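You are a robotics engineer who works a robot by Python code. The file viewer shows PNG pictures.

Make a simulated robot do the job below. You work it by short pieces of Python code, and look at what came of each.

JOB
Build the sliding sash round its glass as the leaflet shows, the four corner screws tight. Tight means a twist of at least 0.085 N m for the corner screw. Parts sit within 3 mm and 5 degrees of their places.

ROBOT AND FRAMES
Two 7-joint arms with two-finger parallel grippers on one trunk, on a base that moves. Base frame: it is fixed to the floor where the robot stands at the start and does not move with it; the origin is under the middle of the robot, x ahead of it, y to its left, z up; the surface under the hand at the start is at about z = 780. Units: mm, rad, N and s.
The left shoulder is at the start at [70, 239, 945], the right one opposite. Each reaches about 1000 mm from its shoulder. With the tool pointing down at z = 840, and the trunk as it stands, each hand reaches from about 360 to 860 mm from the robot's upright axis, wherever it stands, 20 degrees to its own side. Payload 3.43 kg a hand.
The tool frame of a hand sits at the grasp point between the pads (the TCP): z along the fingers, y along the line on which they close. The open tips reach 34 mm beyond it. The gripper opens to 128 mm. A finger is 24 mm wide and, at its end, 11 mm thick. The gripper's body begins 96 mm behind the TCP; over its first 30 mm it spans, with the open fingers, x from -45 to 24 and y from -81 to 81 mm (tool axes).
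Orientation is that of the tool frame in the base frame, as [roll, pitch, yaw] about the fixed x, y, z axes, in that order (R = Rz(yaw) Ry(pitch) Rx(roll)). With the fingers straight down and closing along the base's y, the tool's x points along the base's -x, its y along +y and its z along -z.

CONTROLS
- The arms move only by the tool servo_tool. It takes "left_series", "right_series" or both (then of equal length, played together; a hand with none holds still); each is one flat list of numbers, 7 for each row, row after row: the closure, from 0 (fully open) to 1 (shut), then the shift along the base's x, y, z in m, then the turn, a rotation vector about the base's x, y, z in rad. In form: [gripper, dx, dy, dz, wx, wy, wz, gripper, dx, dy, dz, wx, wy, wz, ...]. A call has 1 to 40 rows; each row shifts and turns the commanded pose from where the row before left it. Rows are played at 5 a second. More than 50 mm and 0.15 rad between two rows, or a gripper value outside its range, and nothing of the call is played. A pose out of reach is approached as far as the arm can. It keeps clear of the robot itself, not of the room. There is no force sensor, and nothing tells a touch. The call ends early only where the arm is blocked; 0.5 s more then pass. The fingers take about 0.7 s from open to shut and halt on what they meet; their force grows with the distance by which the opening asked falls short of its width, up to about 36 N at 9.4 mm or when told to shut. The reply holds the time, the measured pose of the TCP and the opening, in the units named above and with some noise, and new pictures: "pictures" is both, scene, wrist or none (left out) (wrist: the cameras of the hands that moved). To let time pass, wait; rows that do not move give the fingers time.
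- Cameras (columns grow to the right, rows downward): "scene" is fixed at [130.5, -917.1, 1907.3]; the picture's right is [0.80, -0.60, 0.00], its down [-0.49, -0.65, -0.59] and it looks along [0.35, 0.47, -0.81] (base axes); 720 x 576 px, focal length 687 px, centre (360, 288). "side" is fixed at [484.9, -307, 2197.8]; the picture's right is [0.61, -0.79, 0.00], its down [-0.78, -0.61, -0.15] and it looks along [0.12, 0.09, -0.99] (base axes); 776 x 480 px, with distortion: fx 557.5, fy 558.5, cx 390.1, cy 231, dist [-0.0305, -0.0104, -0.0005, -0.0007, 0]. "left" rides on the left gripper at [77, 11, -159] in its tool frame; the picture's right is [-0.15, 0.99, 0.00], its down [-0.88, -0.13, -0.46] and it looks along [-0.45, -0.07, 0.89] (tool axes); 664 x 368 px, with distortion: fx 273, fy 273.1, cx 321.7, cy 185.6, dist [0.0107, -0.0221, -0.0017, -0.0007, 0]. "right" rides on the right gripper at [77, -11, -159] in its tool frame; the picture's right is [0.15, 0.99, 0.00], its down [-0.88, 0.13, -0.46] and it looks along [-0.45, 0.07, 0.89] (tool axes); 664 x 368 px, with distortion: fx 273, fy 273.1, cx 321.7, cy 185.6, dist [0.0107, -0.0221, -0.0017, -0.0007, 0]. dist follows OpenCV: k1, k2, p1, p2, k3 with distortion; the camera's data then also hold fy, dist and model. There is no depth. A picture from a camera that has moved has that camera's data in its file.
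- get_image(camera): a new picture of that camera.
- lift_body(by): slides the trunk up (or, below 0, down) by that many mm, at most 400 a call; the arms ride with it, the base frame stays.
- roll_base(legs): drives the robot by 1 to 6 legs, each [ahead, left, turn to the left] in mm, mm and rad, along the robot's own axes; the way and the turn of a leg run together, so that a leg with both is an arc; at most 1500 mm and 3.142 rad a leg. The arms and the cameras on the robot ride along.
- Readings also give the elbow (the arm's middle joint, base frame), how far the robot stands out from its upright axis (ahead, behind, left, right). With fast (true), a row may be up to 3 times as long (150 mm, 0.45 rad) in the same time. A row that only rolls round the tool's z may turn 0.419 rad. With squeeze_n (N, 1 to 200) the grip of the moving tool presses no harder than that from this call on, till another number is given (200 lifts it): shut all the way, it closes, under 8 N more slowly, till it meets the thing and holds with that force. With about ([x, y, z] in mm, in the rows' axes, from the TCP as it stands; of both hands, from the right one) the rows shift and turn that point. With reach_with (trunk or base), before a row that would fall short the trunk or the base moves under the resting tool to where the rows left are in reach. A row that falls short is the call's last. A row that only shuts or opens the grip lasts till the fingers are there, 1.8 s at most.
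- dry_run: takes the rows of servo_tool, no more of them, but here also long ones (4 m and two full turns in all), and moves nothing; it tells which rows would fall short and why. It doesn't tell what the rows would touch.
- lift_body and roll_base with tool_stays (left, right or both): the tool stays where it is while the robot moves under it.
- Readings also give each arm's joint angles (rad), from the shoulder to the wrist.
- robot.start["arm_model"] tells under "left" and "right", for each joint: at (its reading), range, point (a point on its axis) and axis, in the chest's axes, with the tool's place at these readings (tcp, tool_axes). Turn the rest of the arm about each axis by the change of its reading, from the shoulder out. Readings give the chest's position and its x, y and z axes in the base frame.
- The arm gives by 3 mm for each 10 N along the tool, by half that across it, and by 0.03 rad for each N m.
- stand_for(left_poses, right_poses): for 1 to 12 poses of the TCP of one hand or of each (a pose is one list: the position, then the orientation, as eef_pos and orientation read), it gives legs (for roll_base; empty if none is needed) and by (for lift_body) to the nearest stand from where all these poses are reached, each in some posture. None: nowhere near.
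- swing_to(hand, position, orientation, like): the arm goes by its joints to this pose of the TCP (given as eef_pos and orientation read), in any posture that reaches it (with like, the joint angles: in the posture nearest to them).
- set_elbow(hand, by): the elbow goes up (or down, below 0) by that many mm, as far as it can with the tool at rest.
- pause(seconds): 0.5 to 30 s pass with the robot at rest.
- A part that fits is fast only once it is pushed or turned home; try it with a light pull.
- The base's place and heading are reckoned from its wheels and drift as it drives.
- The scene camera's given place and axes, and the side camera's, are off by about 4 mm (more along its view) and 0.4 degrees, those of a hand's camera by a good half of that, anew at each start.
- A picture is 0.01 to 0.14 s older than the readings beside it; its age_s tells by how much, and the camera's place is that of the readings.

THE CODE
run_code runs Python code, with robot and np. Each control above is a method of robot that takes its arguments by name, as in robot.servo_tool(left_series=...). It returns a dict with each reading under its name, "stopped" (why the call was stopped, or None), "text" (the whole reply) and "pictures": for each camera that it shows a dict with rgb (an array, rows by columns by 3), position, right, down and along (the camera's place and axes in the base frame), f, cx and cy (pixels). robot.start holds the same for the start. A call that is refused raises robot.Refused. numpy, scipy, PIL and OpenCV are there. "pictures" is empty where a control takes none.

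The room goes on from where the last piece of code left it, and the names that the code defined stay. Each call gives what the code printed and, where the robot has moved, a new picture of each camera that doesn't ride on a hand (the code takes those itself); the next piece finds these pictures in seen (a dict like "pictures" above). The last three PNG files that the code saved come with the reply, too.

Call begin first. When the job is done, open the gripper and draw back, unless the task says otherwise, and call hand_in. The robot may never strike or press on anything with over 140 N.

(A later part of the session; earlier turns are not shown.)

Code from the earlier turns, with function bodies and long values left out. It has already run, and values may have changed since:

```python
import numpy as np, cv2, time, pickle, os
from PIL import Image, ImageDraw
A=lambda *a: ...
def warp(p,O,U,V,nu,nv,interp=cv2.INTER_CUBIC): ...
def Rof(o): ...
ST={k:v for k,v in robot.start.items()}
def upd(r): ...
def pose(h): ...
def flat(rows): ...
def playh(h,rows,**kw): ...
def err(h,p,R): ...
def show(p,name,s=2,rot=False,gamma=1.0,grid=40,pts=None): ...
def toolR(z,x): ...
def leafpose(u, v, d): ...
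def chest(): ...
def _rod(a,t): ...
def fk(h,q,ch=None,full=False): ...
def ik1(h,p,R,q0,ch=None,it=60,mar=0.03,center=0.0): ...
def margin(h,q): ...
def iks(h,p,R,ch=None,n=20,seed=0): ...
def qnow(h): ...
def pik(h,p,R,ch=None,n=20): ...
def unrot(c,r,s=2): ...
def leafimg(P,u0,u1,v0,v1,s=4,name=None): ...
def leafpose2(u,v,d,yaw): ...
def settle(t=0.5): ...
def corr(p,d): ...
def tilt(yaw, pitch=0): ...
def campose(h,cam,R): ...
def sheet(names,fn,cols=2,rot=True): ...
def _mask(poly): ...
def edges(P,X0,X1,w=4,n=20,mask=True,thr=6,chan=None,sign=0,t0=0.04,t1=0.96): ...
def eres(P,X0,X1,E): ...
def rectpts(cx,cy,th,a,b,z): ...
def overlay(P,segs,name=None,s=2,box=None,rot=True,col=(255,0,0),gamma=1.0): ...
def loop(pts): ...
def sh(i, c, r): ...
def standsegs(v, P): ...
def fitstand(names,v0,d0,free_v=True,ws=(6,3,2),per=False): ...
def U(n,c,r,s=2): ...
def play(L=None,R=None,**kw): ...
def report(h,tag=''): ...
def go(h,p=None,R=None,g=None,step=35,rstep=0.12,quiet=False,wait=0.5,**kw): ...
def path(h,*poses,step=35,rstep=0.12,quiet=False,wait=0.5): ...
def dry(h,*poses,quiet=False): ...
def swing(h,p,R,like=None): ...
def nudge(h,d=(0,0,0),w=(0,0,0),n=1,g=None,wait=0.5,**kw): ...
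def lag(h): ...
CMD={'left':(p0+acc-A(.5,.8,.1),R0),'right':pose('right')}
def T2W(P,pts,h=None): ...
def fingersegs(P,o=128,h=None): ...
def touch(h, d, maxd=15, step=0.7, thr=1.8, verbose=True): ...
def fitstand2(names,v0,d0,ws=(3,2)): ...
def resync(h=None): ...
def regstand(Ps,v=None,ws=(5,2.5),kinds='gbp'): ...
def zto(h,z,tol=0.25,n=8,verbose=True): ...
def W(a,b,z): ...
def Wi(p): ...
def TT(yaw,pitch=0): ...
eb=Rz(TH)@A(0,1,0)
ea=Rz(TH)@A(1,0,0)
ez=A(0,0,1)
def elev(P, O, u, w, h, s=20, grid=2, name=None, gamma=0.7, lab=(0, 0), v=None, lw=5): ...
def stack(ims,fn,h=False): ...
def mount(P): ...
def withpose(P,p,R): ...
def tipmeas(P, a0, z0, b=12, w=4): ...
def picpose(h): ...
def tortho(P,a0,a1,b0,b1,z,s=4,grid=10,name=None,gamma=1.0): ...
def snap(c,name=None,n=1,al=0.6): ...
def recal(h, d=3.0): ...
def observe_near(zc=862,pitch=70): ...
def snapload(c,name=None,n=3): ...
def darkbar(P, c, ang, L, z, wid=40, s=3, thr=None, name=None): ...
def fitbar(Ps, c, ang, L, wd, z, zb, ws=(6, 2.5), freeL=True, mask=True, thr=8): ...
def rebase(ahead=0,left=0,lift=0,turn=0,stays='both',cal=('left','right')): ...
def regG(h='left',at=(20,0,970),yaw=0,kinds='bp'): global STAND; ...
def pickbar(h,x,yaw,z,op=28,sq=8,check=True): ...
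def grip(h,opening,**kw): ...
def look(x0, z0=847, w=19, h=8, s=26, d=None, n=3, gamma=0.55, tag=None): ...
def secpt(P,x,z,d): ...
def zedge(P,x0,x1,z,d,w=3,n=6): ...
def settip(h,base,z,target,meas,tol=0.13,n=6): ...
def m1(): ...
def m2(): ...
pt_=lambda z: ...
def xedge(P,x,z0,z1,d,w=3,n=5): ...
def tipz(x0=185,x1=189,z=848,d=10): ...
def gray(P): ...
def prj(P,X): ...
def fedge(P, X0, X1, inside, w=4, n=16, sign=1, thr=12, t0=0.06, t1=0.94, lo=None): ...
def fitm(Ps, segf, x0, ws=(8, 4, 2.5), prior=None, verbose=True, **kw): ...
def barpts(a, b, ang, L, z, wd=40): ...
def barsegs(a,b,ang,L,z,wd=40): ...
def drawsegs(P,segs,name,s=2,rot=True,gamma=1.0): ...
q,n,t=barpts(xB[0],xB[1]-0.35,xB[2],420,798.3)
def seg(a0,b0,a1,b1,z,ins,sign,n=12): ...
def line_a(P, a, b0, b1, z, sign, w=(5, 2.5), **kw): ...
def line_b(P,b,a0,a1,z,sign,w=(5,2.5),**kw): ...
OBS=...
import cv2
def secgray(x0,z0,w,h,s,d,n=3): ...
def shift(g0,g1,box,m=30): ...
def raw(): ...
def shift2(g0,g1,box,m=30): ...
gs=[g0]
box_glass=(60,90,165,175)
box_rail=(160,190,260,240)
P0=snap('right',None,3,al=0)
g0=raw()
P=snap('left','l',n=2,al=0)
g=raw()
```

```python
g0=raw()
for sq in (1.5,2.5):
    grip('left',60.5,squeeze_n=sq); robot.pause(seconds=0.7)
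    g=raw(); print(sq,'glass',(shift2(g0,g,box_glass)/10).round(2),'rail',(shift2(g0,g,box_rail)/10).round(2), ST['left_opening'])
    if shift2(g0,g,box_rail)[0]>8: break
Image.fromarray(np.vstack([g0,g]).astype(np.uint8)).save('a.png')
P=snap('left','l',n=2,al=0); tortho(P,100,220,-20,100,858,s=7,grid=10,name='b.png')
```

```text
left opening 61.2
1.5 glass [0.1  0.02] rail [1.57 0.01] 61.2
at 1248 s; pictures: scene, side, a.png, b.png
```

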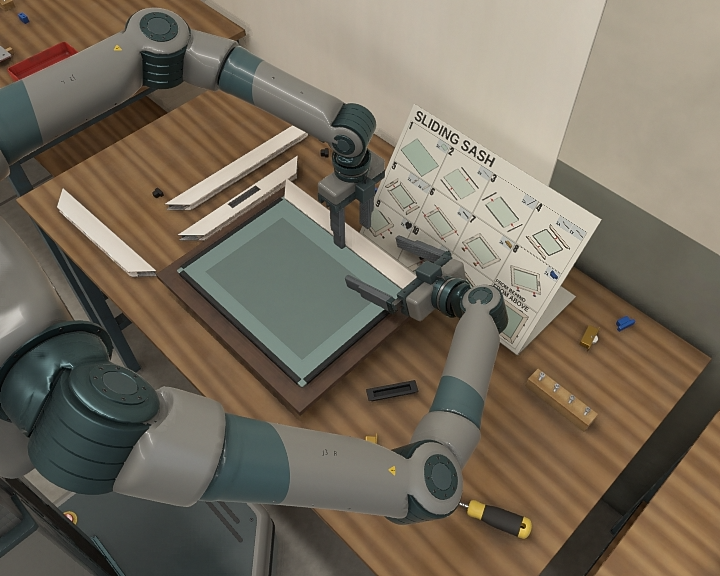

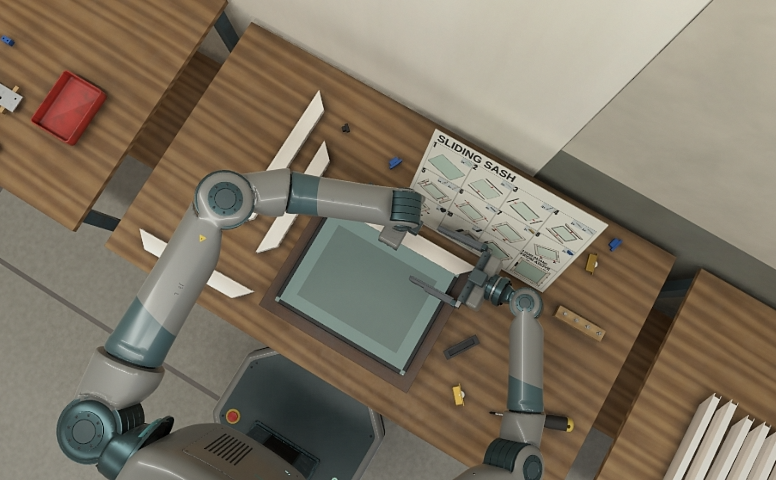

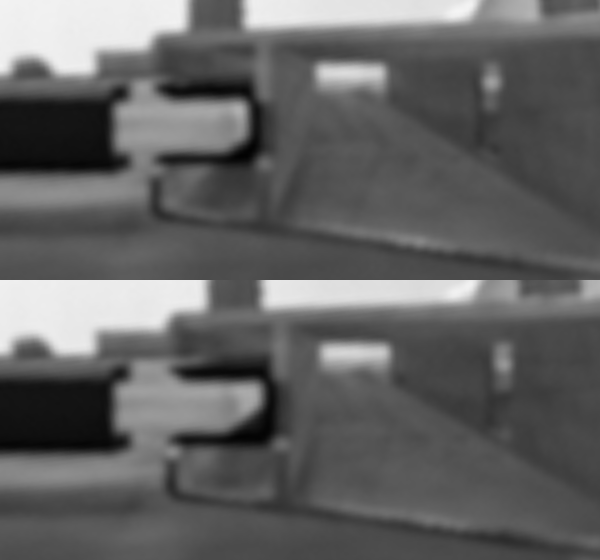

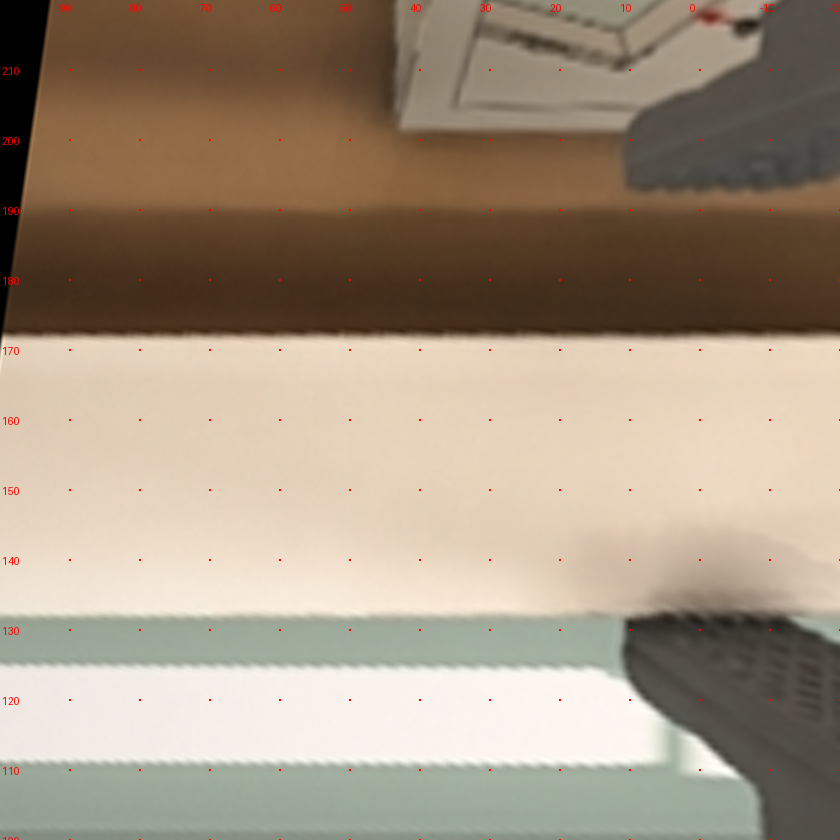

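```python
grip('left',70,squeeze_n=200)
go('left',W(163,-1.7,915),step=10)
grip('left',0)
path('left',(W(190,-1.7,915),TT(0)))
go('left',W(191,-1.7,885),step=10); go('left',W(191,-1.7,871.5),step=5)
P=snap('left','l',n=2); show(P,'l.png',rot=True)
I=look(165,852,w=45,h=16,s=11,d=10); Image.fromarray(np.array(I)).save('a.png')
```

```text
left opening 70.3
 left at [ 663.5 -196.   915.8] cmd-meas [-0.4 -0.1 -0.8] [-0.1 -0.  -0. ] open 70.3
left opening 0.0
 left at [ 689.2 -192.2  914.6] cmd-meas [ 0.6 -0.3  0.4] [-0.  -0.1  0. ] open 0.0
 left at [ 689.7 -194.3  883.3] cmd-meas [1.1 1.9 1.7] [-0.  -0.1  0. ] open 0.0
 left at [ 690.8 -192.2  872.4] cmd-meas [ 0.  -0.2 -0.9] [-0.  -0.1  0. ] open 0.0
at 1260 s; pictures: scene, side, l.png, a.png
```

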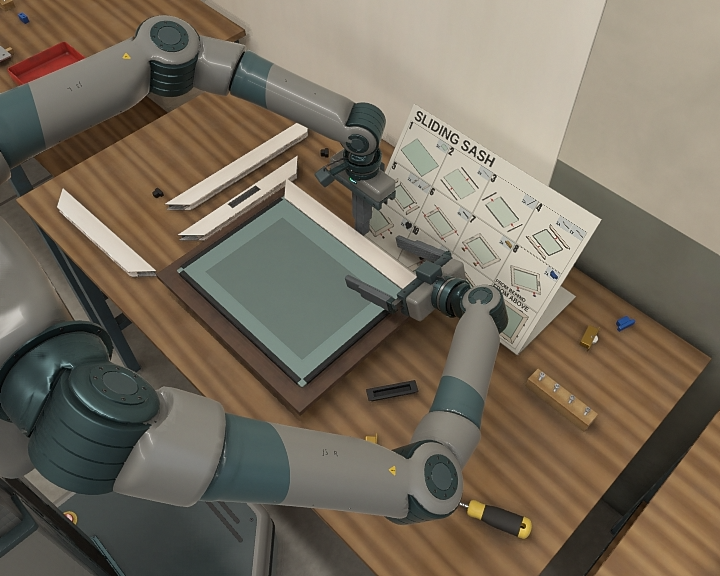

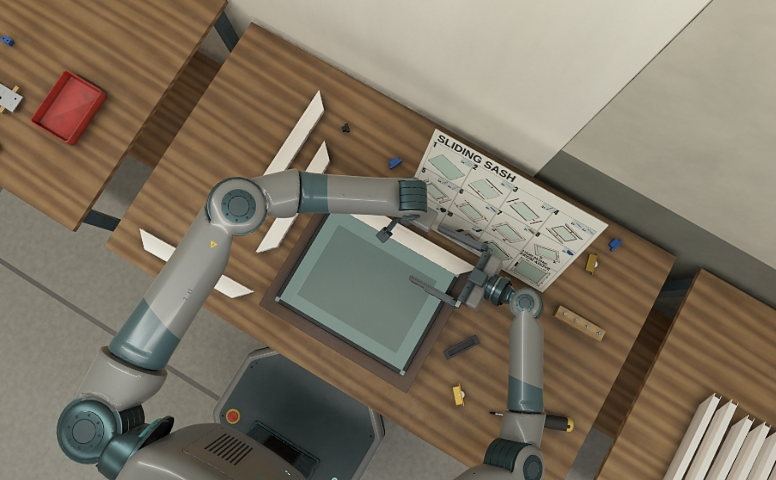

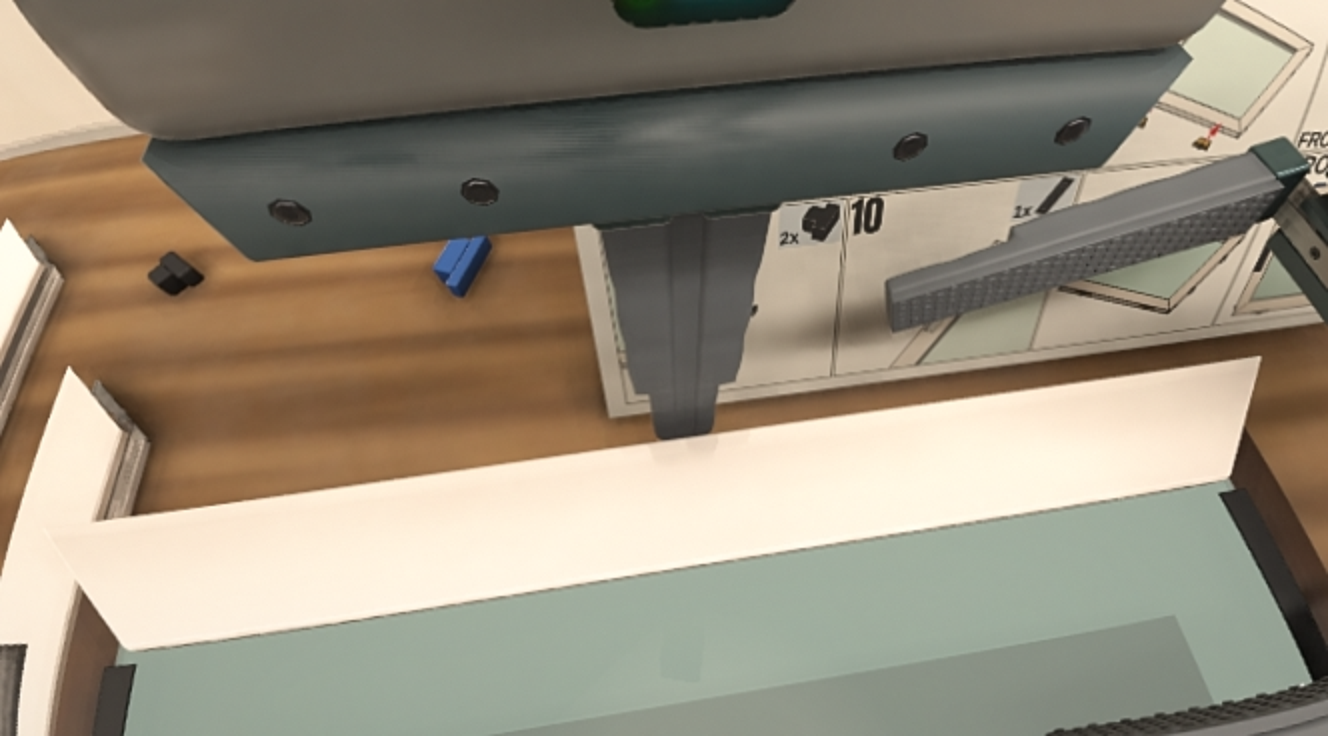

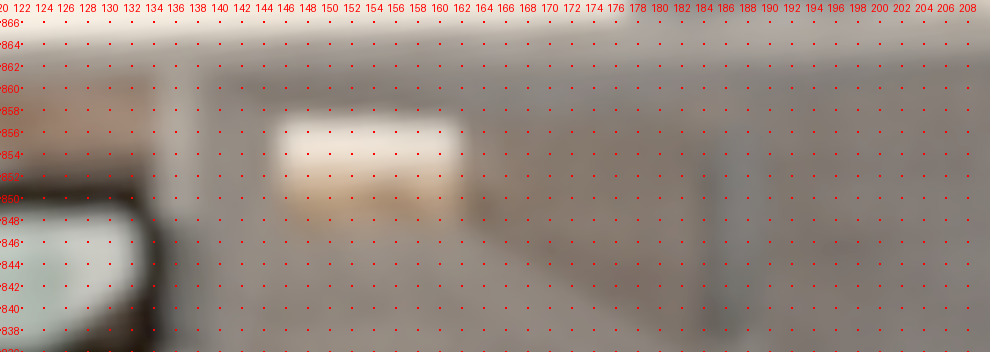

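```python
g1=raw(); gs=[g1]
for s in (6,2,2,2):
    nudge('left',-ea*s,n=2); g=raw()
    print(Wi(CMD['left'][0]).round(1),'lag',(Wi(CMD['left'][0])-Wi(pose('left')[0])).round(1),'glass',(shift2(g0,g,box_glass)/10).round(2),'rail',(shift2(g0,g,box_rail)/10).round(2))
gs.append(g)
robot.pause(seconds=0.8)
nudge('left',ea*10,n=3); g=raw(); gs.append(g); print('glass',(shift2(g0,g,box_glass)/10).round(2),'rail',(shift2(g0,g,box_rail)/10).round(2))
Image.fromarray(np.vstack(gs).astype(np.uint8)).save('a.png')
P=snap('left','l',n=2); tortho(P,100,200,-220,220,858,s=2.6,grid=10,name='b.png')
```

```text
[185.   -1.7 871.5] lag [0.5 0.6 0.1] glass [ 0.02 -0.01] rail [ 1.45 -0.03]
[183.   -1.7 871.5] lag [-0.5  0.3  0.8] glass [-0.06 -0.03] rail [-0.07  0.02]
[181.   -1.7 871.5] lag [-2.3  0.1  0.5] glass [-0.47  0.03] rail [-0.43  0.11]
[179.   -1.7 871.5] lag [-4.1 -0.   0.3] glass [-0.68  0.13] rail [-0.68  0.18]
glass [0.02 0.03] rail [0.11 0.07]
at 1267 s; pictures: scene, side, a.png, b.png
```

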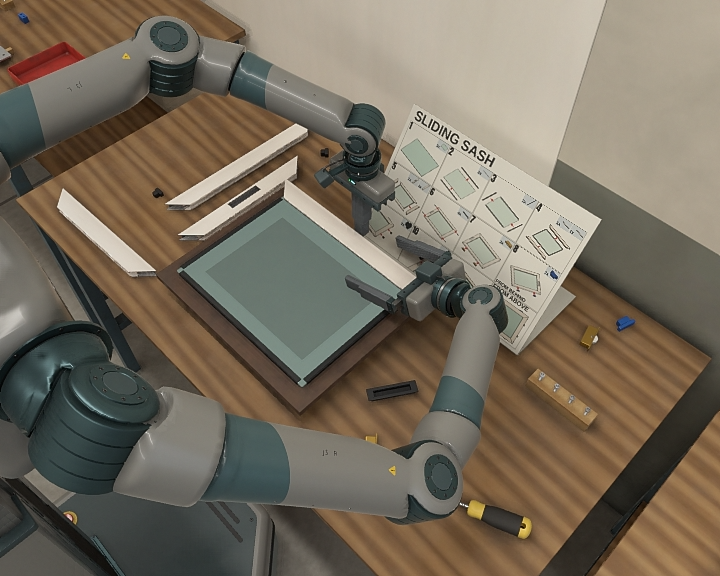

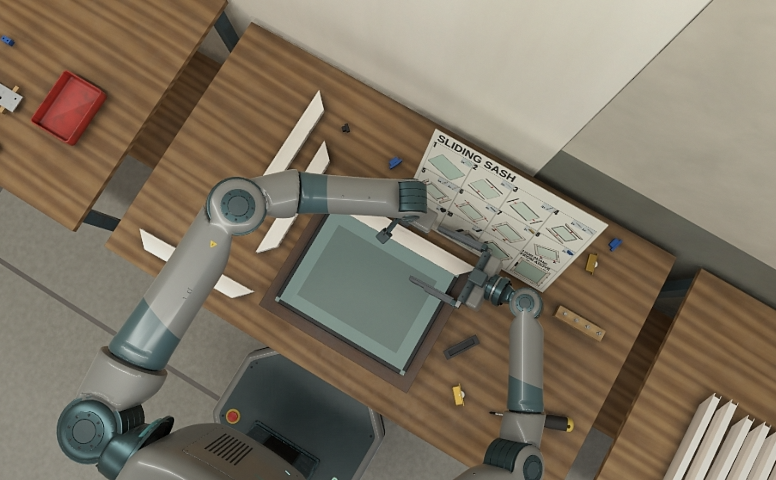

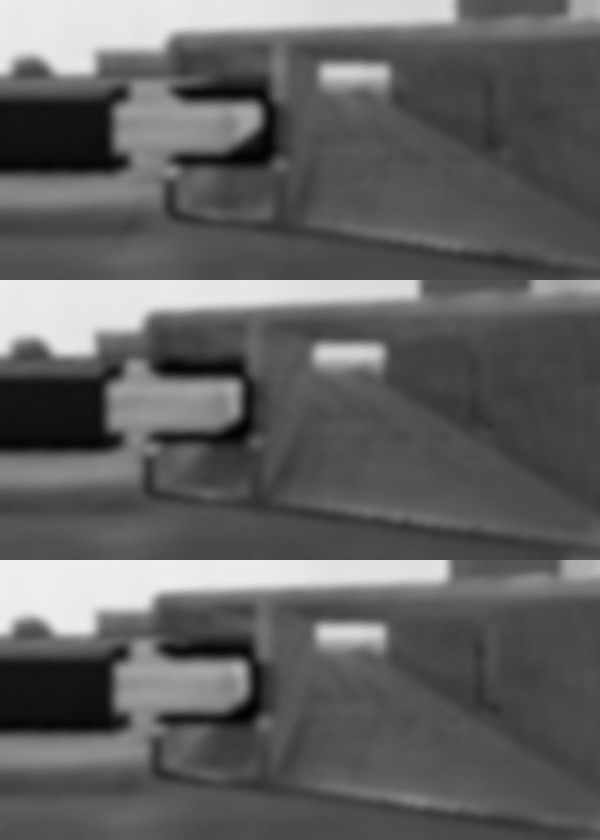

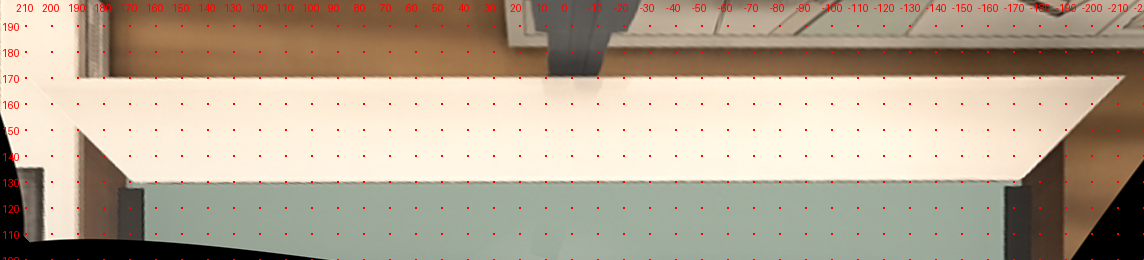

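```python
go('left',W(189,-1.7,915),step=12,quiet=True)
path('left',(W(163,-1.7,915),TT(-90)))
grip('left',70,squeeze_n=200)
go('left',W(163.3,-1.7,895),step=10,quiet=True); go('left',W(163.3,-1.7,888),step=4)
g0=raw(); gs=[g0]
for sq in (1.0,1.5,2.5):
    grip('left',61,squeeze_n=sq); robot.pause(seconds=0.7)
    g=raw(); print(sq,'glass',(shift2(g0,g,box_glass)/10).round(2),'rail',(shift2(g0,g,box_rail)/10).round(2), ST['left_opening'],(Wi(CMD['left'][0])-Wi(pose('left')[0])).round(1))
    if shift2(g0,g,box_rail)[0]>6: break
Image.fromarray(np.vstack([g0,g]).astype(np.uint8)).save('a.png')
P=snap('left','l',n=2,al=0); tortho(P,100,220,-20,100,858,s=7,grid=10,name='b.png')
```

```text
left at [ 665.6 -196.1  915.6] cmd-meas [-2.5 -0.  -0.6] [-0.2  0.1 -0.3] open 0.0
left opening 70.3
 left at [ 663.5 -195.6  887.5] cmd-meas [-0.1 -0.5  0.5] [-0.2  0.1  0.2] open 70.3
left opening 61.2
1.0 glass [-0.   -0.01] rail [2.39 0.01] 61.2 [ 0.  -0.4  0.5]
at 1281 s; pictures: scene, side, a.png, b.png
```

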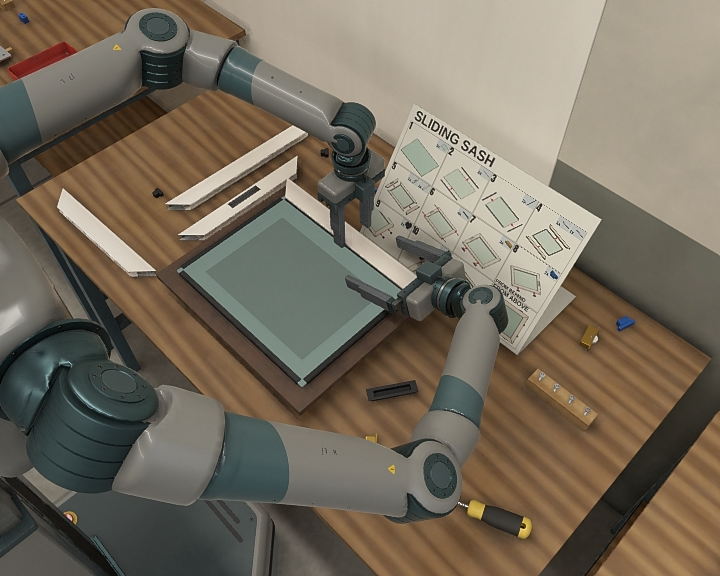

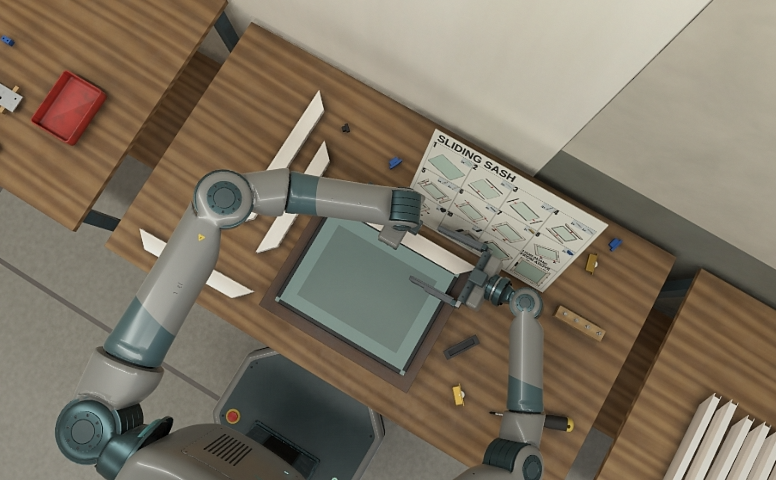

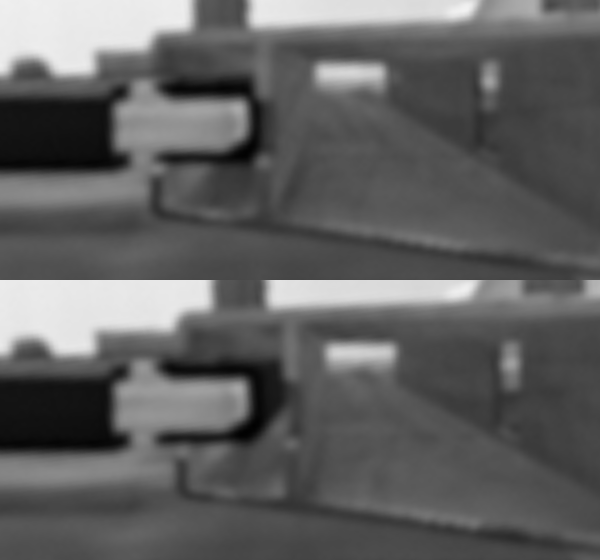

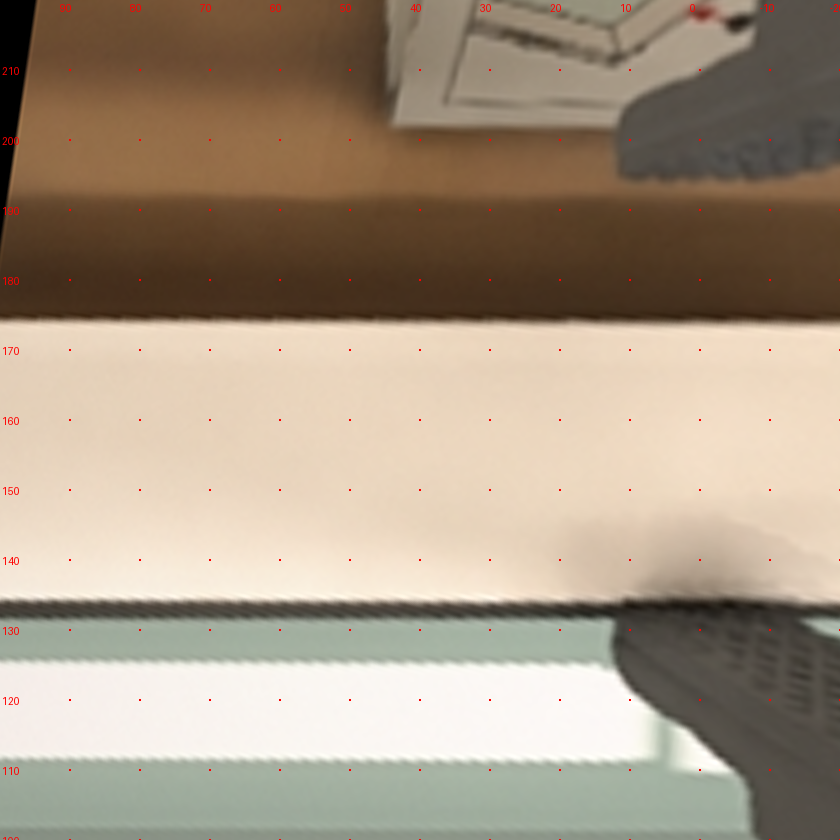

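```python
def lagW(h): return (Wi(CMD[h][0])-Wi(pose(h)[0])).round(1)
grip('left',70,squeeze_n=200)
go('left',W(163,-1.7,915),step=10,quiet=True)
grip('left',0)
path('left',(W(191,-1.7,915),TT(0)))
go('left',W(191,-1.7,871.5),step=10)
for s in (6,2,2,2.5):
    nudge('left',-ea*s,n=2); g=raw()
    print(Wi(CMD['left'][0]).round(1),'lag',lagW('left'),'glass',(shift2(g0,g,box_glass)/10).round(2),'rail',(shift2(g0,g,box_rail)/10).round(2))
robot.pause(seconds=0.8)
nudge('left',ea*10,n=3)
path('left',(W(188,-1.7,900),None),(W(150,-1.7,900),None),(W(150,-1.7,894),None),step=10)
nudge('right',ez*10,n=2)
P0=snap('right',None,3,al=0)
def raw2():
    P=snap('right',None,3,al=0); Pn=dict(P0); Pn['rgb']=P['rgb']
    return (warp(Pn,W(0,0,862)+ea*115-eb*171,ea/10,-ez/10,600,280).astype(np.float32).mean(2),
            warp(Pn,W(0,0,875)+ea*120-eb*12,ea/10,-ez/10,600,280).astype(np.float32).mean(2))
g0,f0=raw2()
Image.fromarray(np.vstack([g0,f0]).astype(np.uint8)).save('a.png')
```

```text
left opening 69.9
left opening 0.3
 left at [ 692.6 -192.   913.3] cmd-meas [-1.8 -0.4  1.7] [-0.1  0.2 -0.1] open 0.3
 left at [ 693.2 -192.5  870.6] cmd-meas [-2.4  0.1  0.9] [-0.1  0.2 -0.1] open 0.3
[185.   -1.7 871.5] lag [-1.4  0.3  0.7] glass [-0.13 -0.05] rail [2.01 0.02]
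[183.   -1.7 871.5] lag [-1.9 -1.2  0.6] glass [-0.16 -0.04] rail [1.91 0.09]
[181.   -1.7 871.5] lag [-1.2 -1.9  1.1] glass [-0.16 -0.06] rail [ 0.16 -0.03]
[178.5  -1.7 871.5] lag [-4.  -1.4  0.7] glass [-0.68  0.05] rail [-0.64  0.1 ]
 left at [ 650.1 -197.6  894.7] cmd-meas [ 0.1 -0.3 -0.7] [ 0.   0.2 -0.1] open 0.3
at 1303 s; pictures: scene, side, a.png
```

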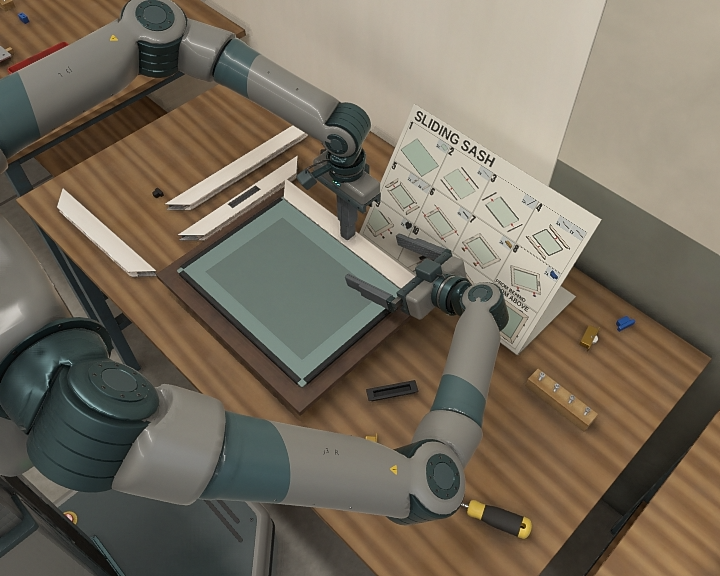

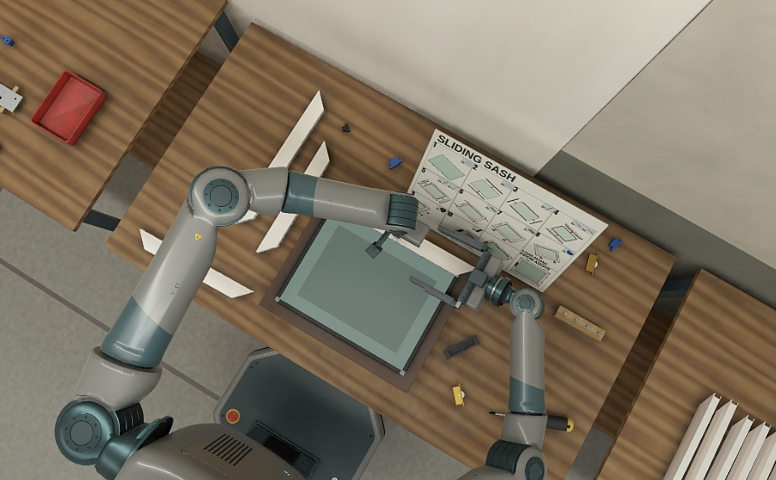

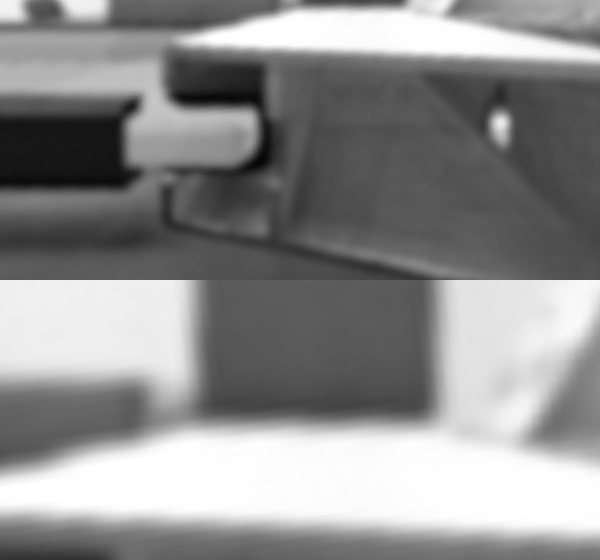

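```python
def cross(pr,lev,i0=0):
    s=np.sign(pr[i0]-lev)
    for i in range(i0,len(pr)-1):
        if np.sign(pr[i+1]-lev)!=s: return i+(lev-pr[i])/(pr[i+1]-pr[i])
    return np.nan
def fing(f): return round(120+cross(f[40:80].mean(0),150,100)/10,2), round(875-cross(f[:,290:380].mean(1),165,60)/10,2)
box_glass=(60,100,160,195); box_rail=(160,195,260,245)
print(fing(f0))
for z in (892,891,890,889):
    go('left',W(149,-1.7,z),step=3,quiet=True); g,f=raw2(); a=fing(f)
    nudge('left',ea*3,n=3); g,f=raw2(); d=(shift2(g0,g,box_rail)-shift2(g0,g,box_glass))/10
    print(z,'finger',a,fing(f),'rail-glass',d.round(2),lagW('left'))
    nudge('left',ez*4,n=2)
    go('left',W(149,-1.7,z+4),quiet=True)
    if d[0]>0.8: break
g,f=raw2(); print((shift2(g0,g,box_rail)-shift2(g0,g,box_glass))/10)
Image.fromarray(np.vstack([g0,g,f]).astype(np.uint8)).save('a.png')
```

```text
(np.float32(139.59), np.float32(860.51))
892 finger (np.float32(139.31), np.float32(858.55)) (np.float32(141.87), np.float32(858.38)) rail-glass [ 2.22 -0.12] [-1.8 -0.6  0.9]
[ 2.287 -0.114]
at 1308 s; pictures: scene, side, a.png
```

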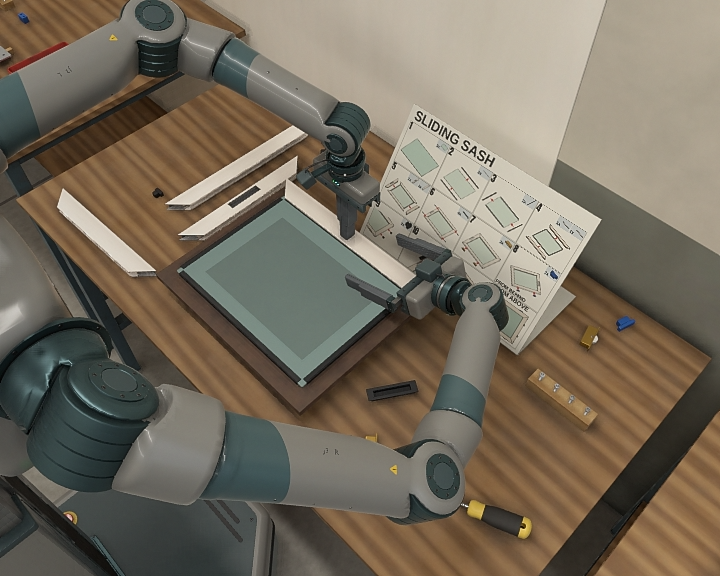

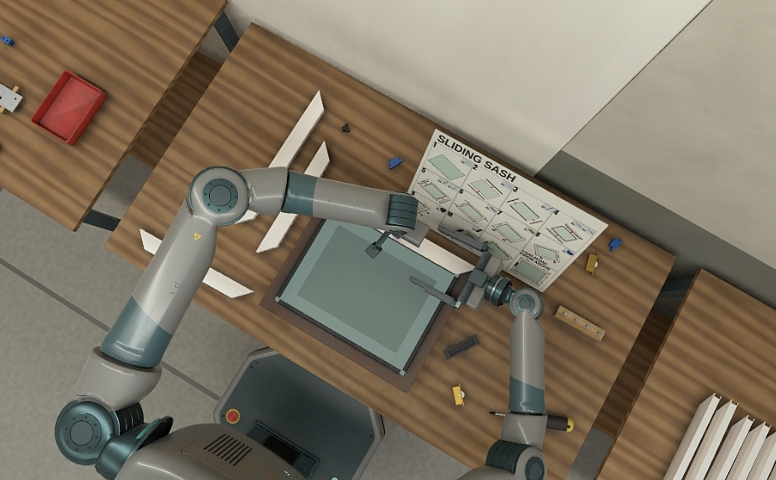

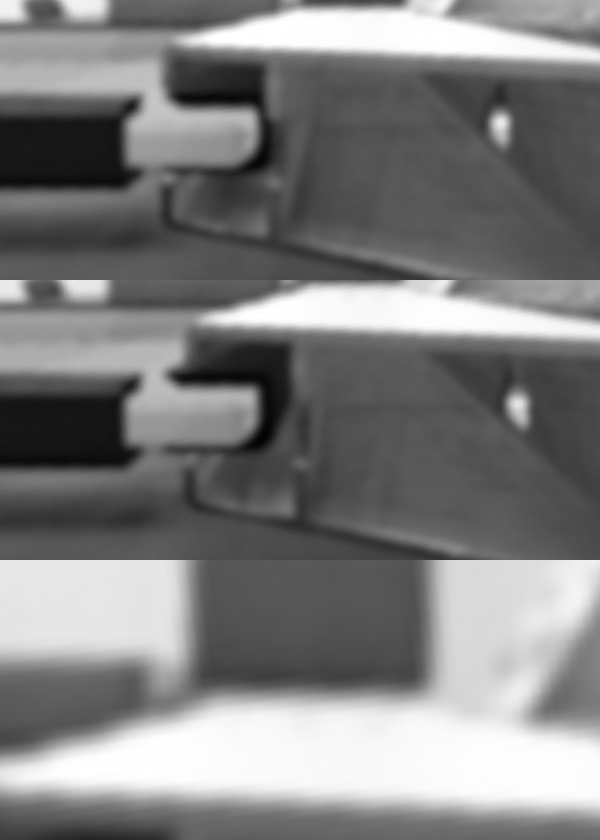

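```python
path('left',(W(149,-1.7,905),None),(W(193,-1.7,905),None),step=15)
go('left',W(193,-1.7,871.5),step=10)
for s in (7,2,2,1.2):
    nudge('left',-ea*s,n=2); g,f=raw2(); d=(shift2(g0,g,box_rail)-shift2(g0,g,box_glass))/10
    print(Wi(CMD['left'][0]).round(1),'lag',lagW('left'),d.round(2))
nudge('left',ea*10,n=3)
path('left',(W(190,-1.7,930),None),(W(120,60,990),None),step=25)
path('right',(CMD['right'][0]+ez*70-eb*30,None),(W(60,-300,1020),TT(60,10)),(W(-40,-330,1030),TT(0)),step=25)
grip('left',54,squeeze_n=200)
cB=(q[0]+q[1])/2+n*20; print(Wi(cB))
RB=TT(-181.2)
print(dry('left',(W(120,200,990),TT(-90)),(A(cB[0],cB[1],950),RB),(A(cB[0],cB[1],828),RB),(A(cB[0],cB[1],950),RB),(W(60,300,950),TT(-90)),(W(-165,0,950),TT(-90)),(W(-165,0,887),TT(-90))))
```

```text
left at [ 693.9 -191.8  905. ] cmd-meas [-1.1 -0.3  0. ] [ 0.   0.2 -0.1] open 0.3
 left at [ 695.6 -190.6  871.3] cmd-meas [-2.8 -1.5  0.2] [ 0.   0.2 -0.1] open 0.3
[186.   -1.7 871.5] lag [-0.9 -0.4  1.5] [ 2.32 -0.12]
[184.   -1.7 871.5] lag [-1.  -0.7  0.4] [ 2.28 -0.12]
[182.   -1.7 871.5] lag [-0.9  0.2 -0.9] [ 1.02 -0.11]
[180.8  -1.7 871.5] lag [-1.9 -0.5  0.6] [-0.21 -0.13]
 left at [ 612.7 -138.5  987.6] cmd-meas [-0.5 -2.3  2.4] [-0.1  0.2 -0.1] open 0.3
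 right at [ 504.4 -550.3 1029.3] cmd-meas [1.5 1.6 0.7] [-0.2  0.1 -0.1] open 127.9
left opening 53.5
[178.685 360.763 798.3  ]
21 rows: every row is in reach
True
at 1329 s; pictures: scene, side
```

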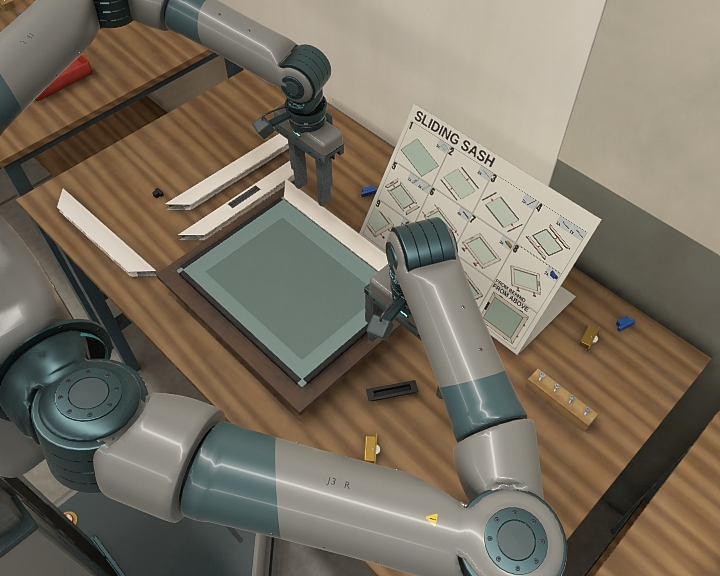

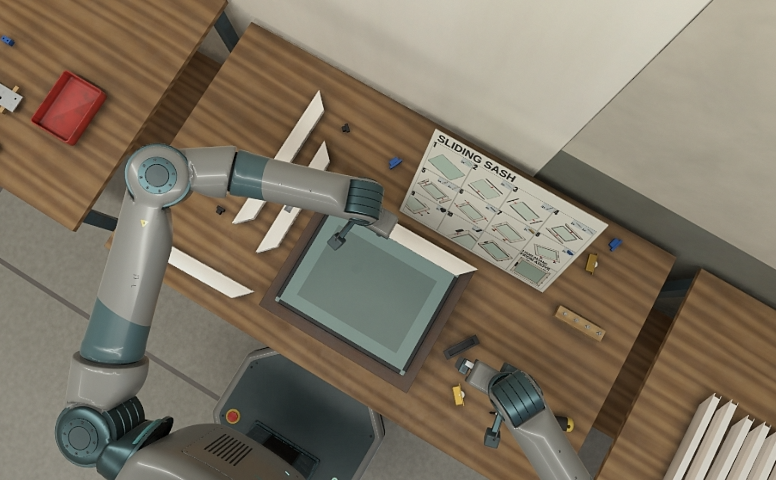

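```python
grip('left',128)
path('left',(W(178,385,980),TT(-91.2)))
T3=snap('left','T3',n=2)
path('left',(W(178,361,950),RB))
T4=snap('left','T4',n=2)
xs=[fitm([P],lambda x,P:barsegs(x[0],x[1],x[2],421.5,798.3,40.6),[179,381,-91.2],ws=(5,3,2),lo=170,prior=[8,8,3]) for P in (T3,T4)]
drawsegs(T3,barsegs(*xs[0],421.5,798.3,40.6),'a.png'); drawsegs(T4,barsegs(*xs[1],421.5,798.3,40.6),'b.png')
```

```text
left opening 127.6
 left at [625.9 191.9 981.9] cmd-meas [ 0.2 -2.8 -1.9] [ 0.  -0.1  0. ] open 127.6
 left at [629.7 167.3 950.2] cmd-meas [-0.4 -2.  -0.2] [ 0.1 -0.3 -0.3] open 127.6
fit [177.31 380.74 -91.27] rms 0.33 n [[22, 8, 21, 8]]
fit [177.47 379.38 -91.3 ] rms 0.34 n [[19, 8, 21, 0]]
at 1339 s; pictures: scene, side, a.png, b.png
```

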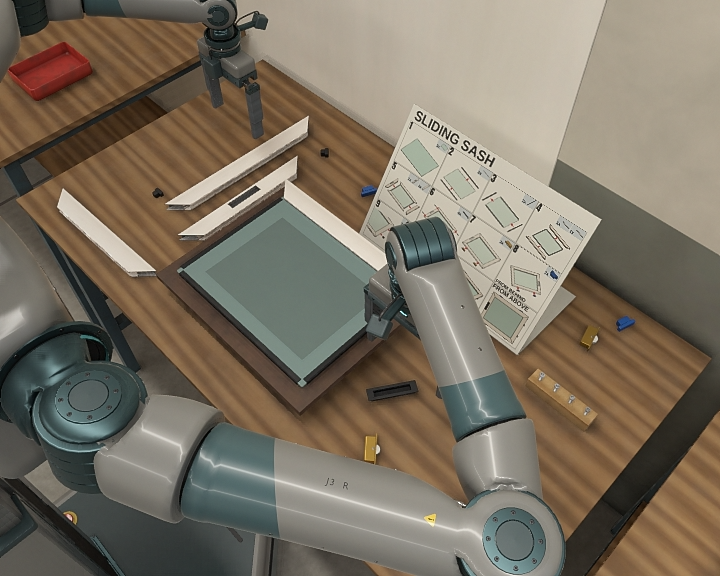

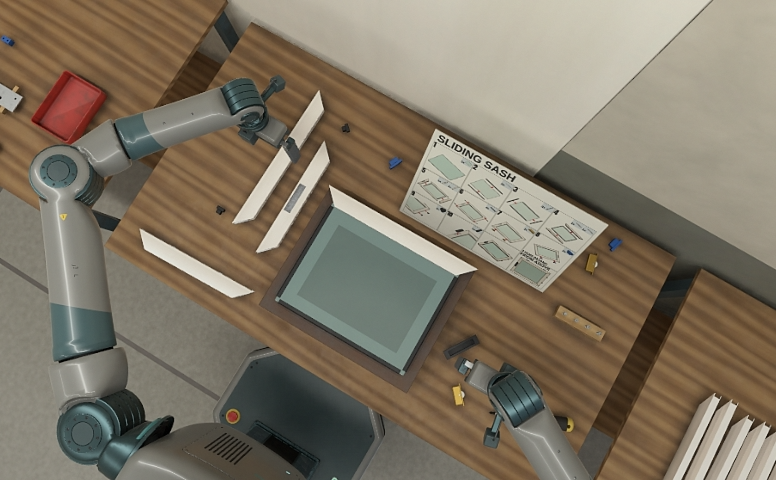

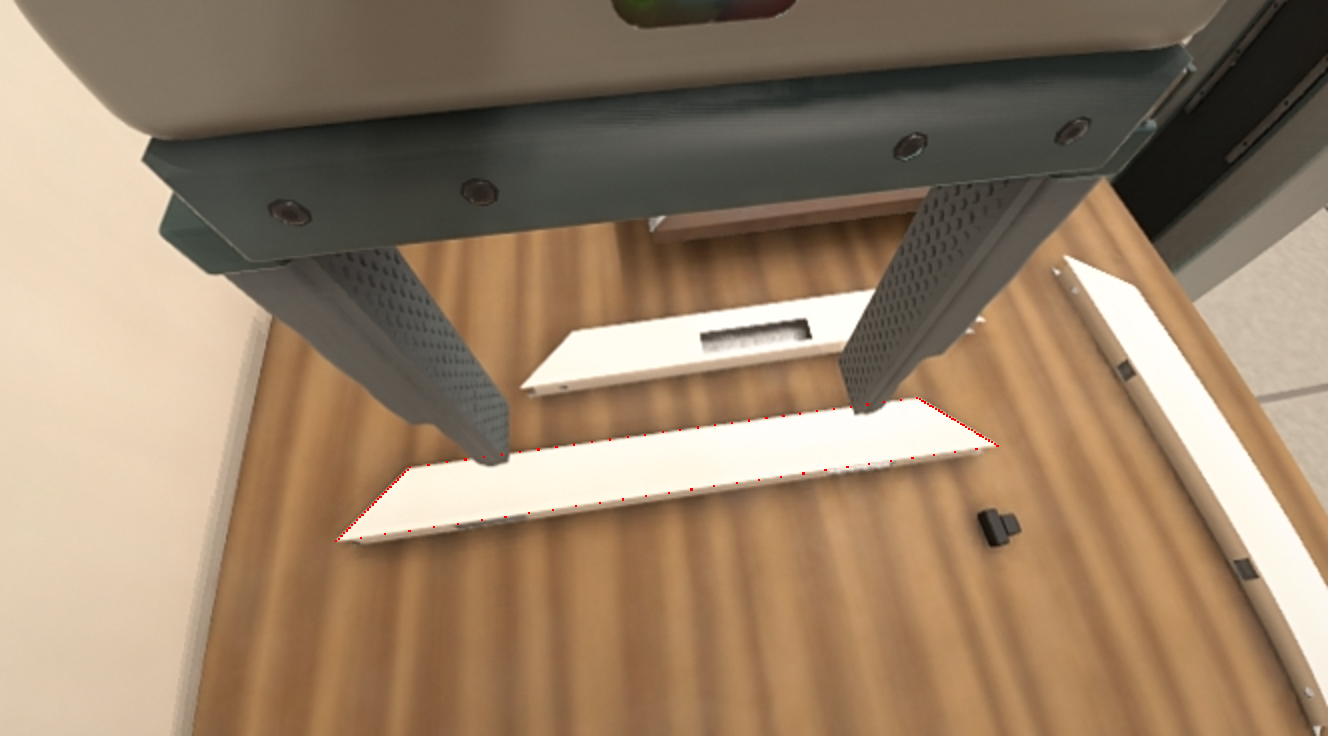

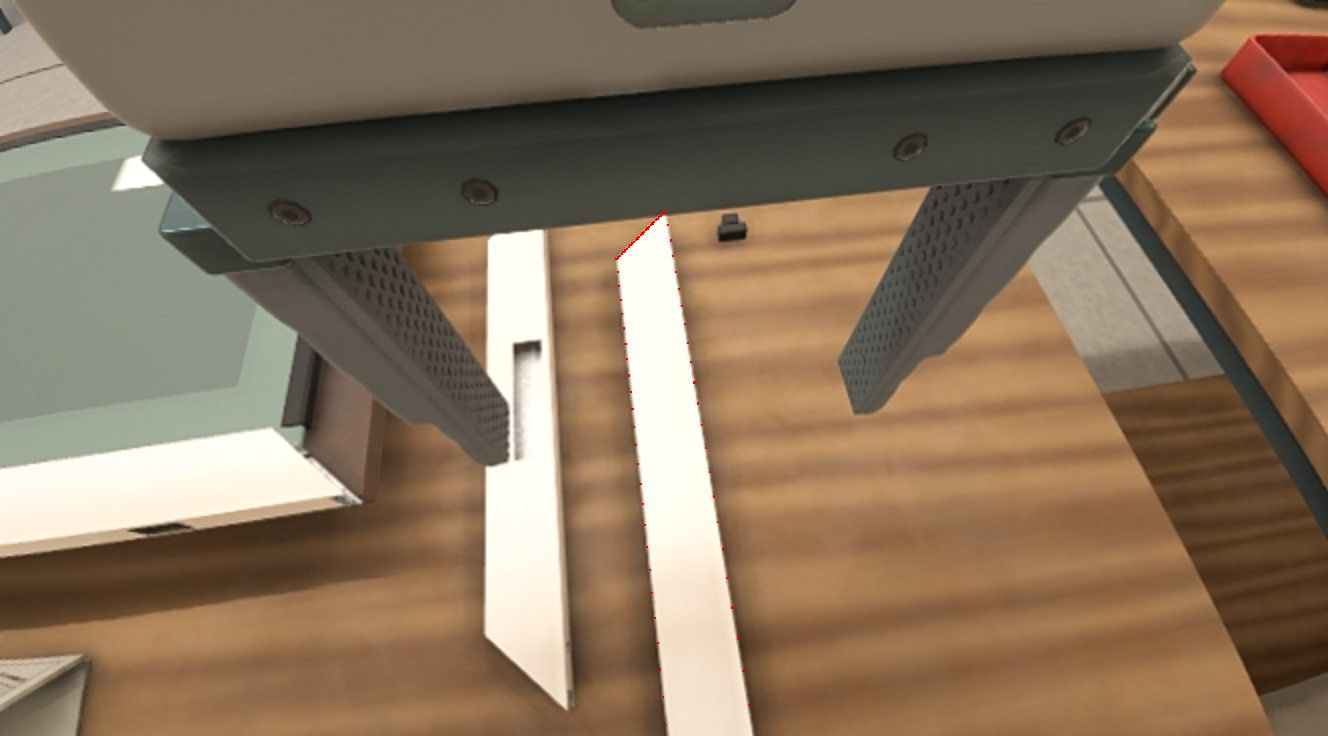

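```python
grip('left',54)
cB=W(177.0,359.2,828.0); RB=TT(-181.3)
path('left',(cB+ez*40,RB)); go('left',cB+ez*10,RB,step=15); go('left',cB,RB,step=5)
P=snap('left','l',n=2); show(P,'l.png',rot=True)
x=fitm([P],lambda x,P:[barsegs(177.4,x[0],x[1],421,798.3,x[2])[i] for i in (0,2)],[379.6,-91.3,40.3],ws=(5,3),lo=170,t0=.36,t1=.64)
if abs(x[0]-379.5)<2.5:
    grip('left',0,squeeze_n=30)
    go('left',cB+ez*15,RB,step=5)
    P=snap('left','l',n=2); show(P,'r.png',rot=True); print(ST['left_opening'])
```

```text
left opening 54.0
 left at [629.3 164.6 869.6] cmd-meas [-0.7 -1.2 -1.6] [ 0.1 -0.3 -0.4] open 54.0
 left at [630.3 165.7 838. ] cmd-meas [-1.7 -2.3  0. ] [ 0.3 -0.4 -0.2] open 54.0
 left at [629.6 165.5 827.3] cmd-meas [-1.  -2.1  0.7] [ 0.3 -0.4 -0.2] open 54.0
fit [380.59 -91.35  39.91] rms 0.09 n [[24, 24]]
left opening 39.3
 left at [628.6 165.9 841.8] cmd-meas [-0.  -2.5  1.2] [ 0.1 -0.4  0.3] open 39.3
39.3
at 1349 s; pictures: scene, side, l.png, r.png
```

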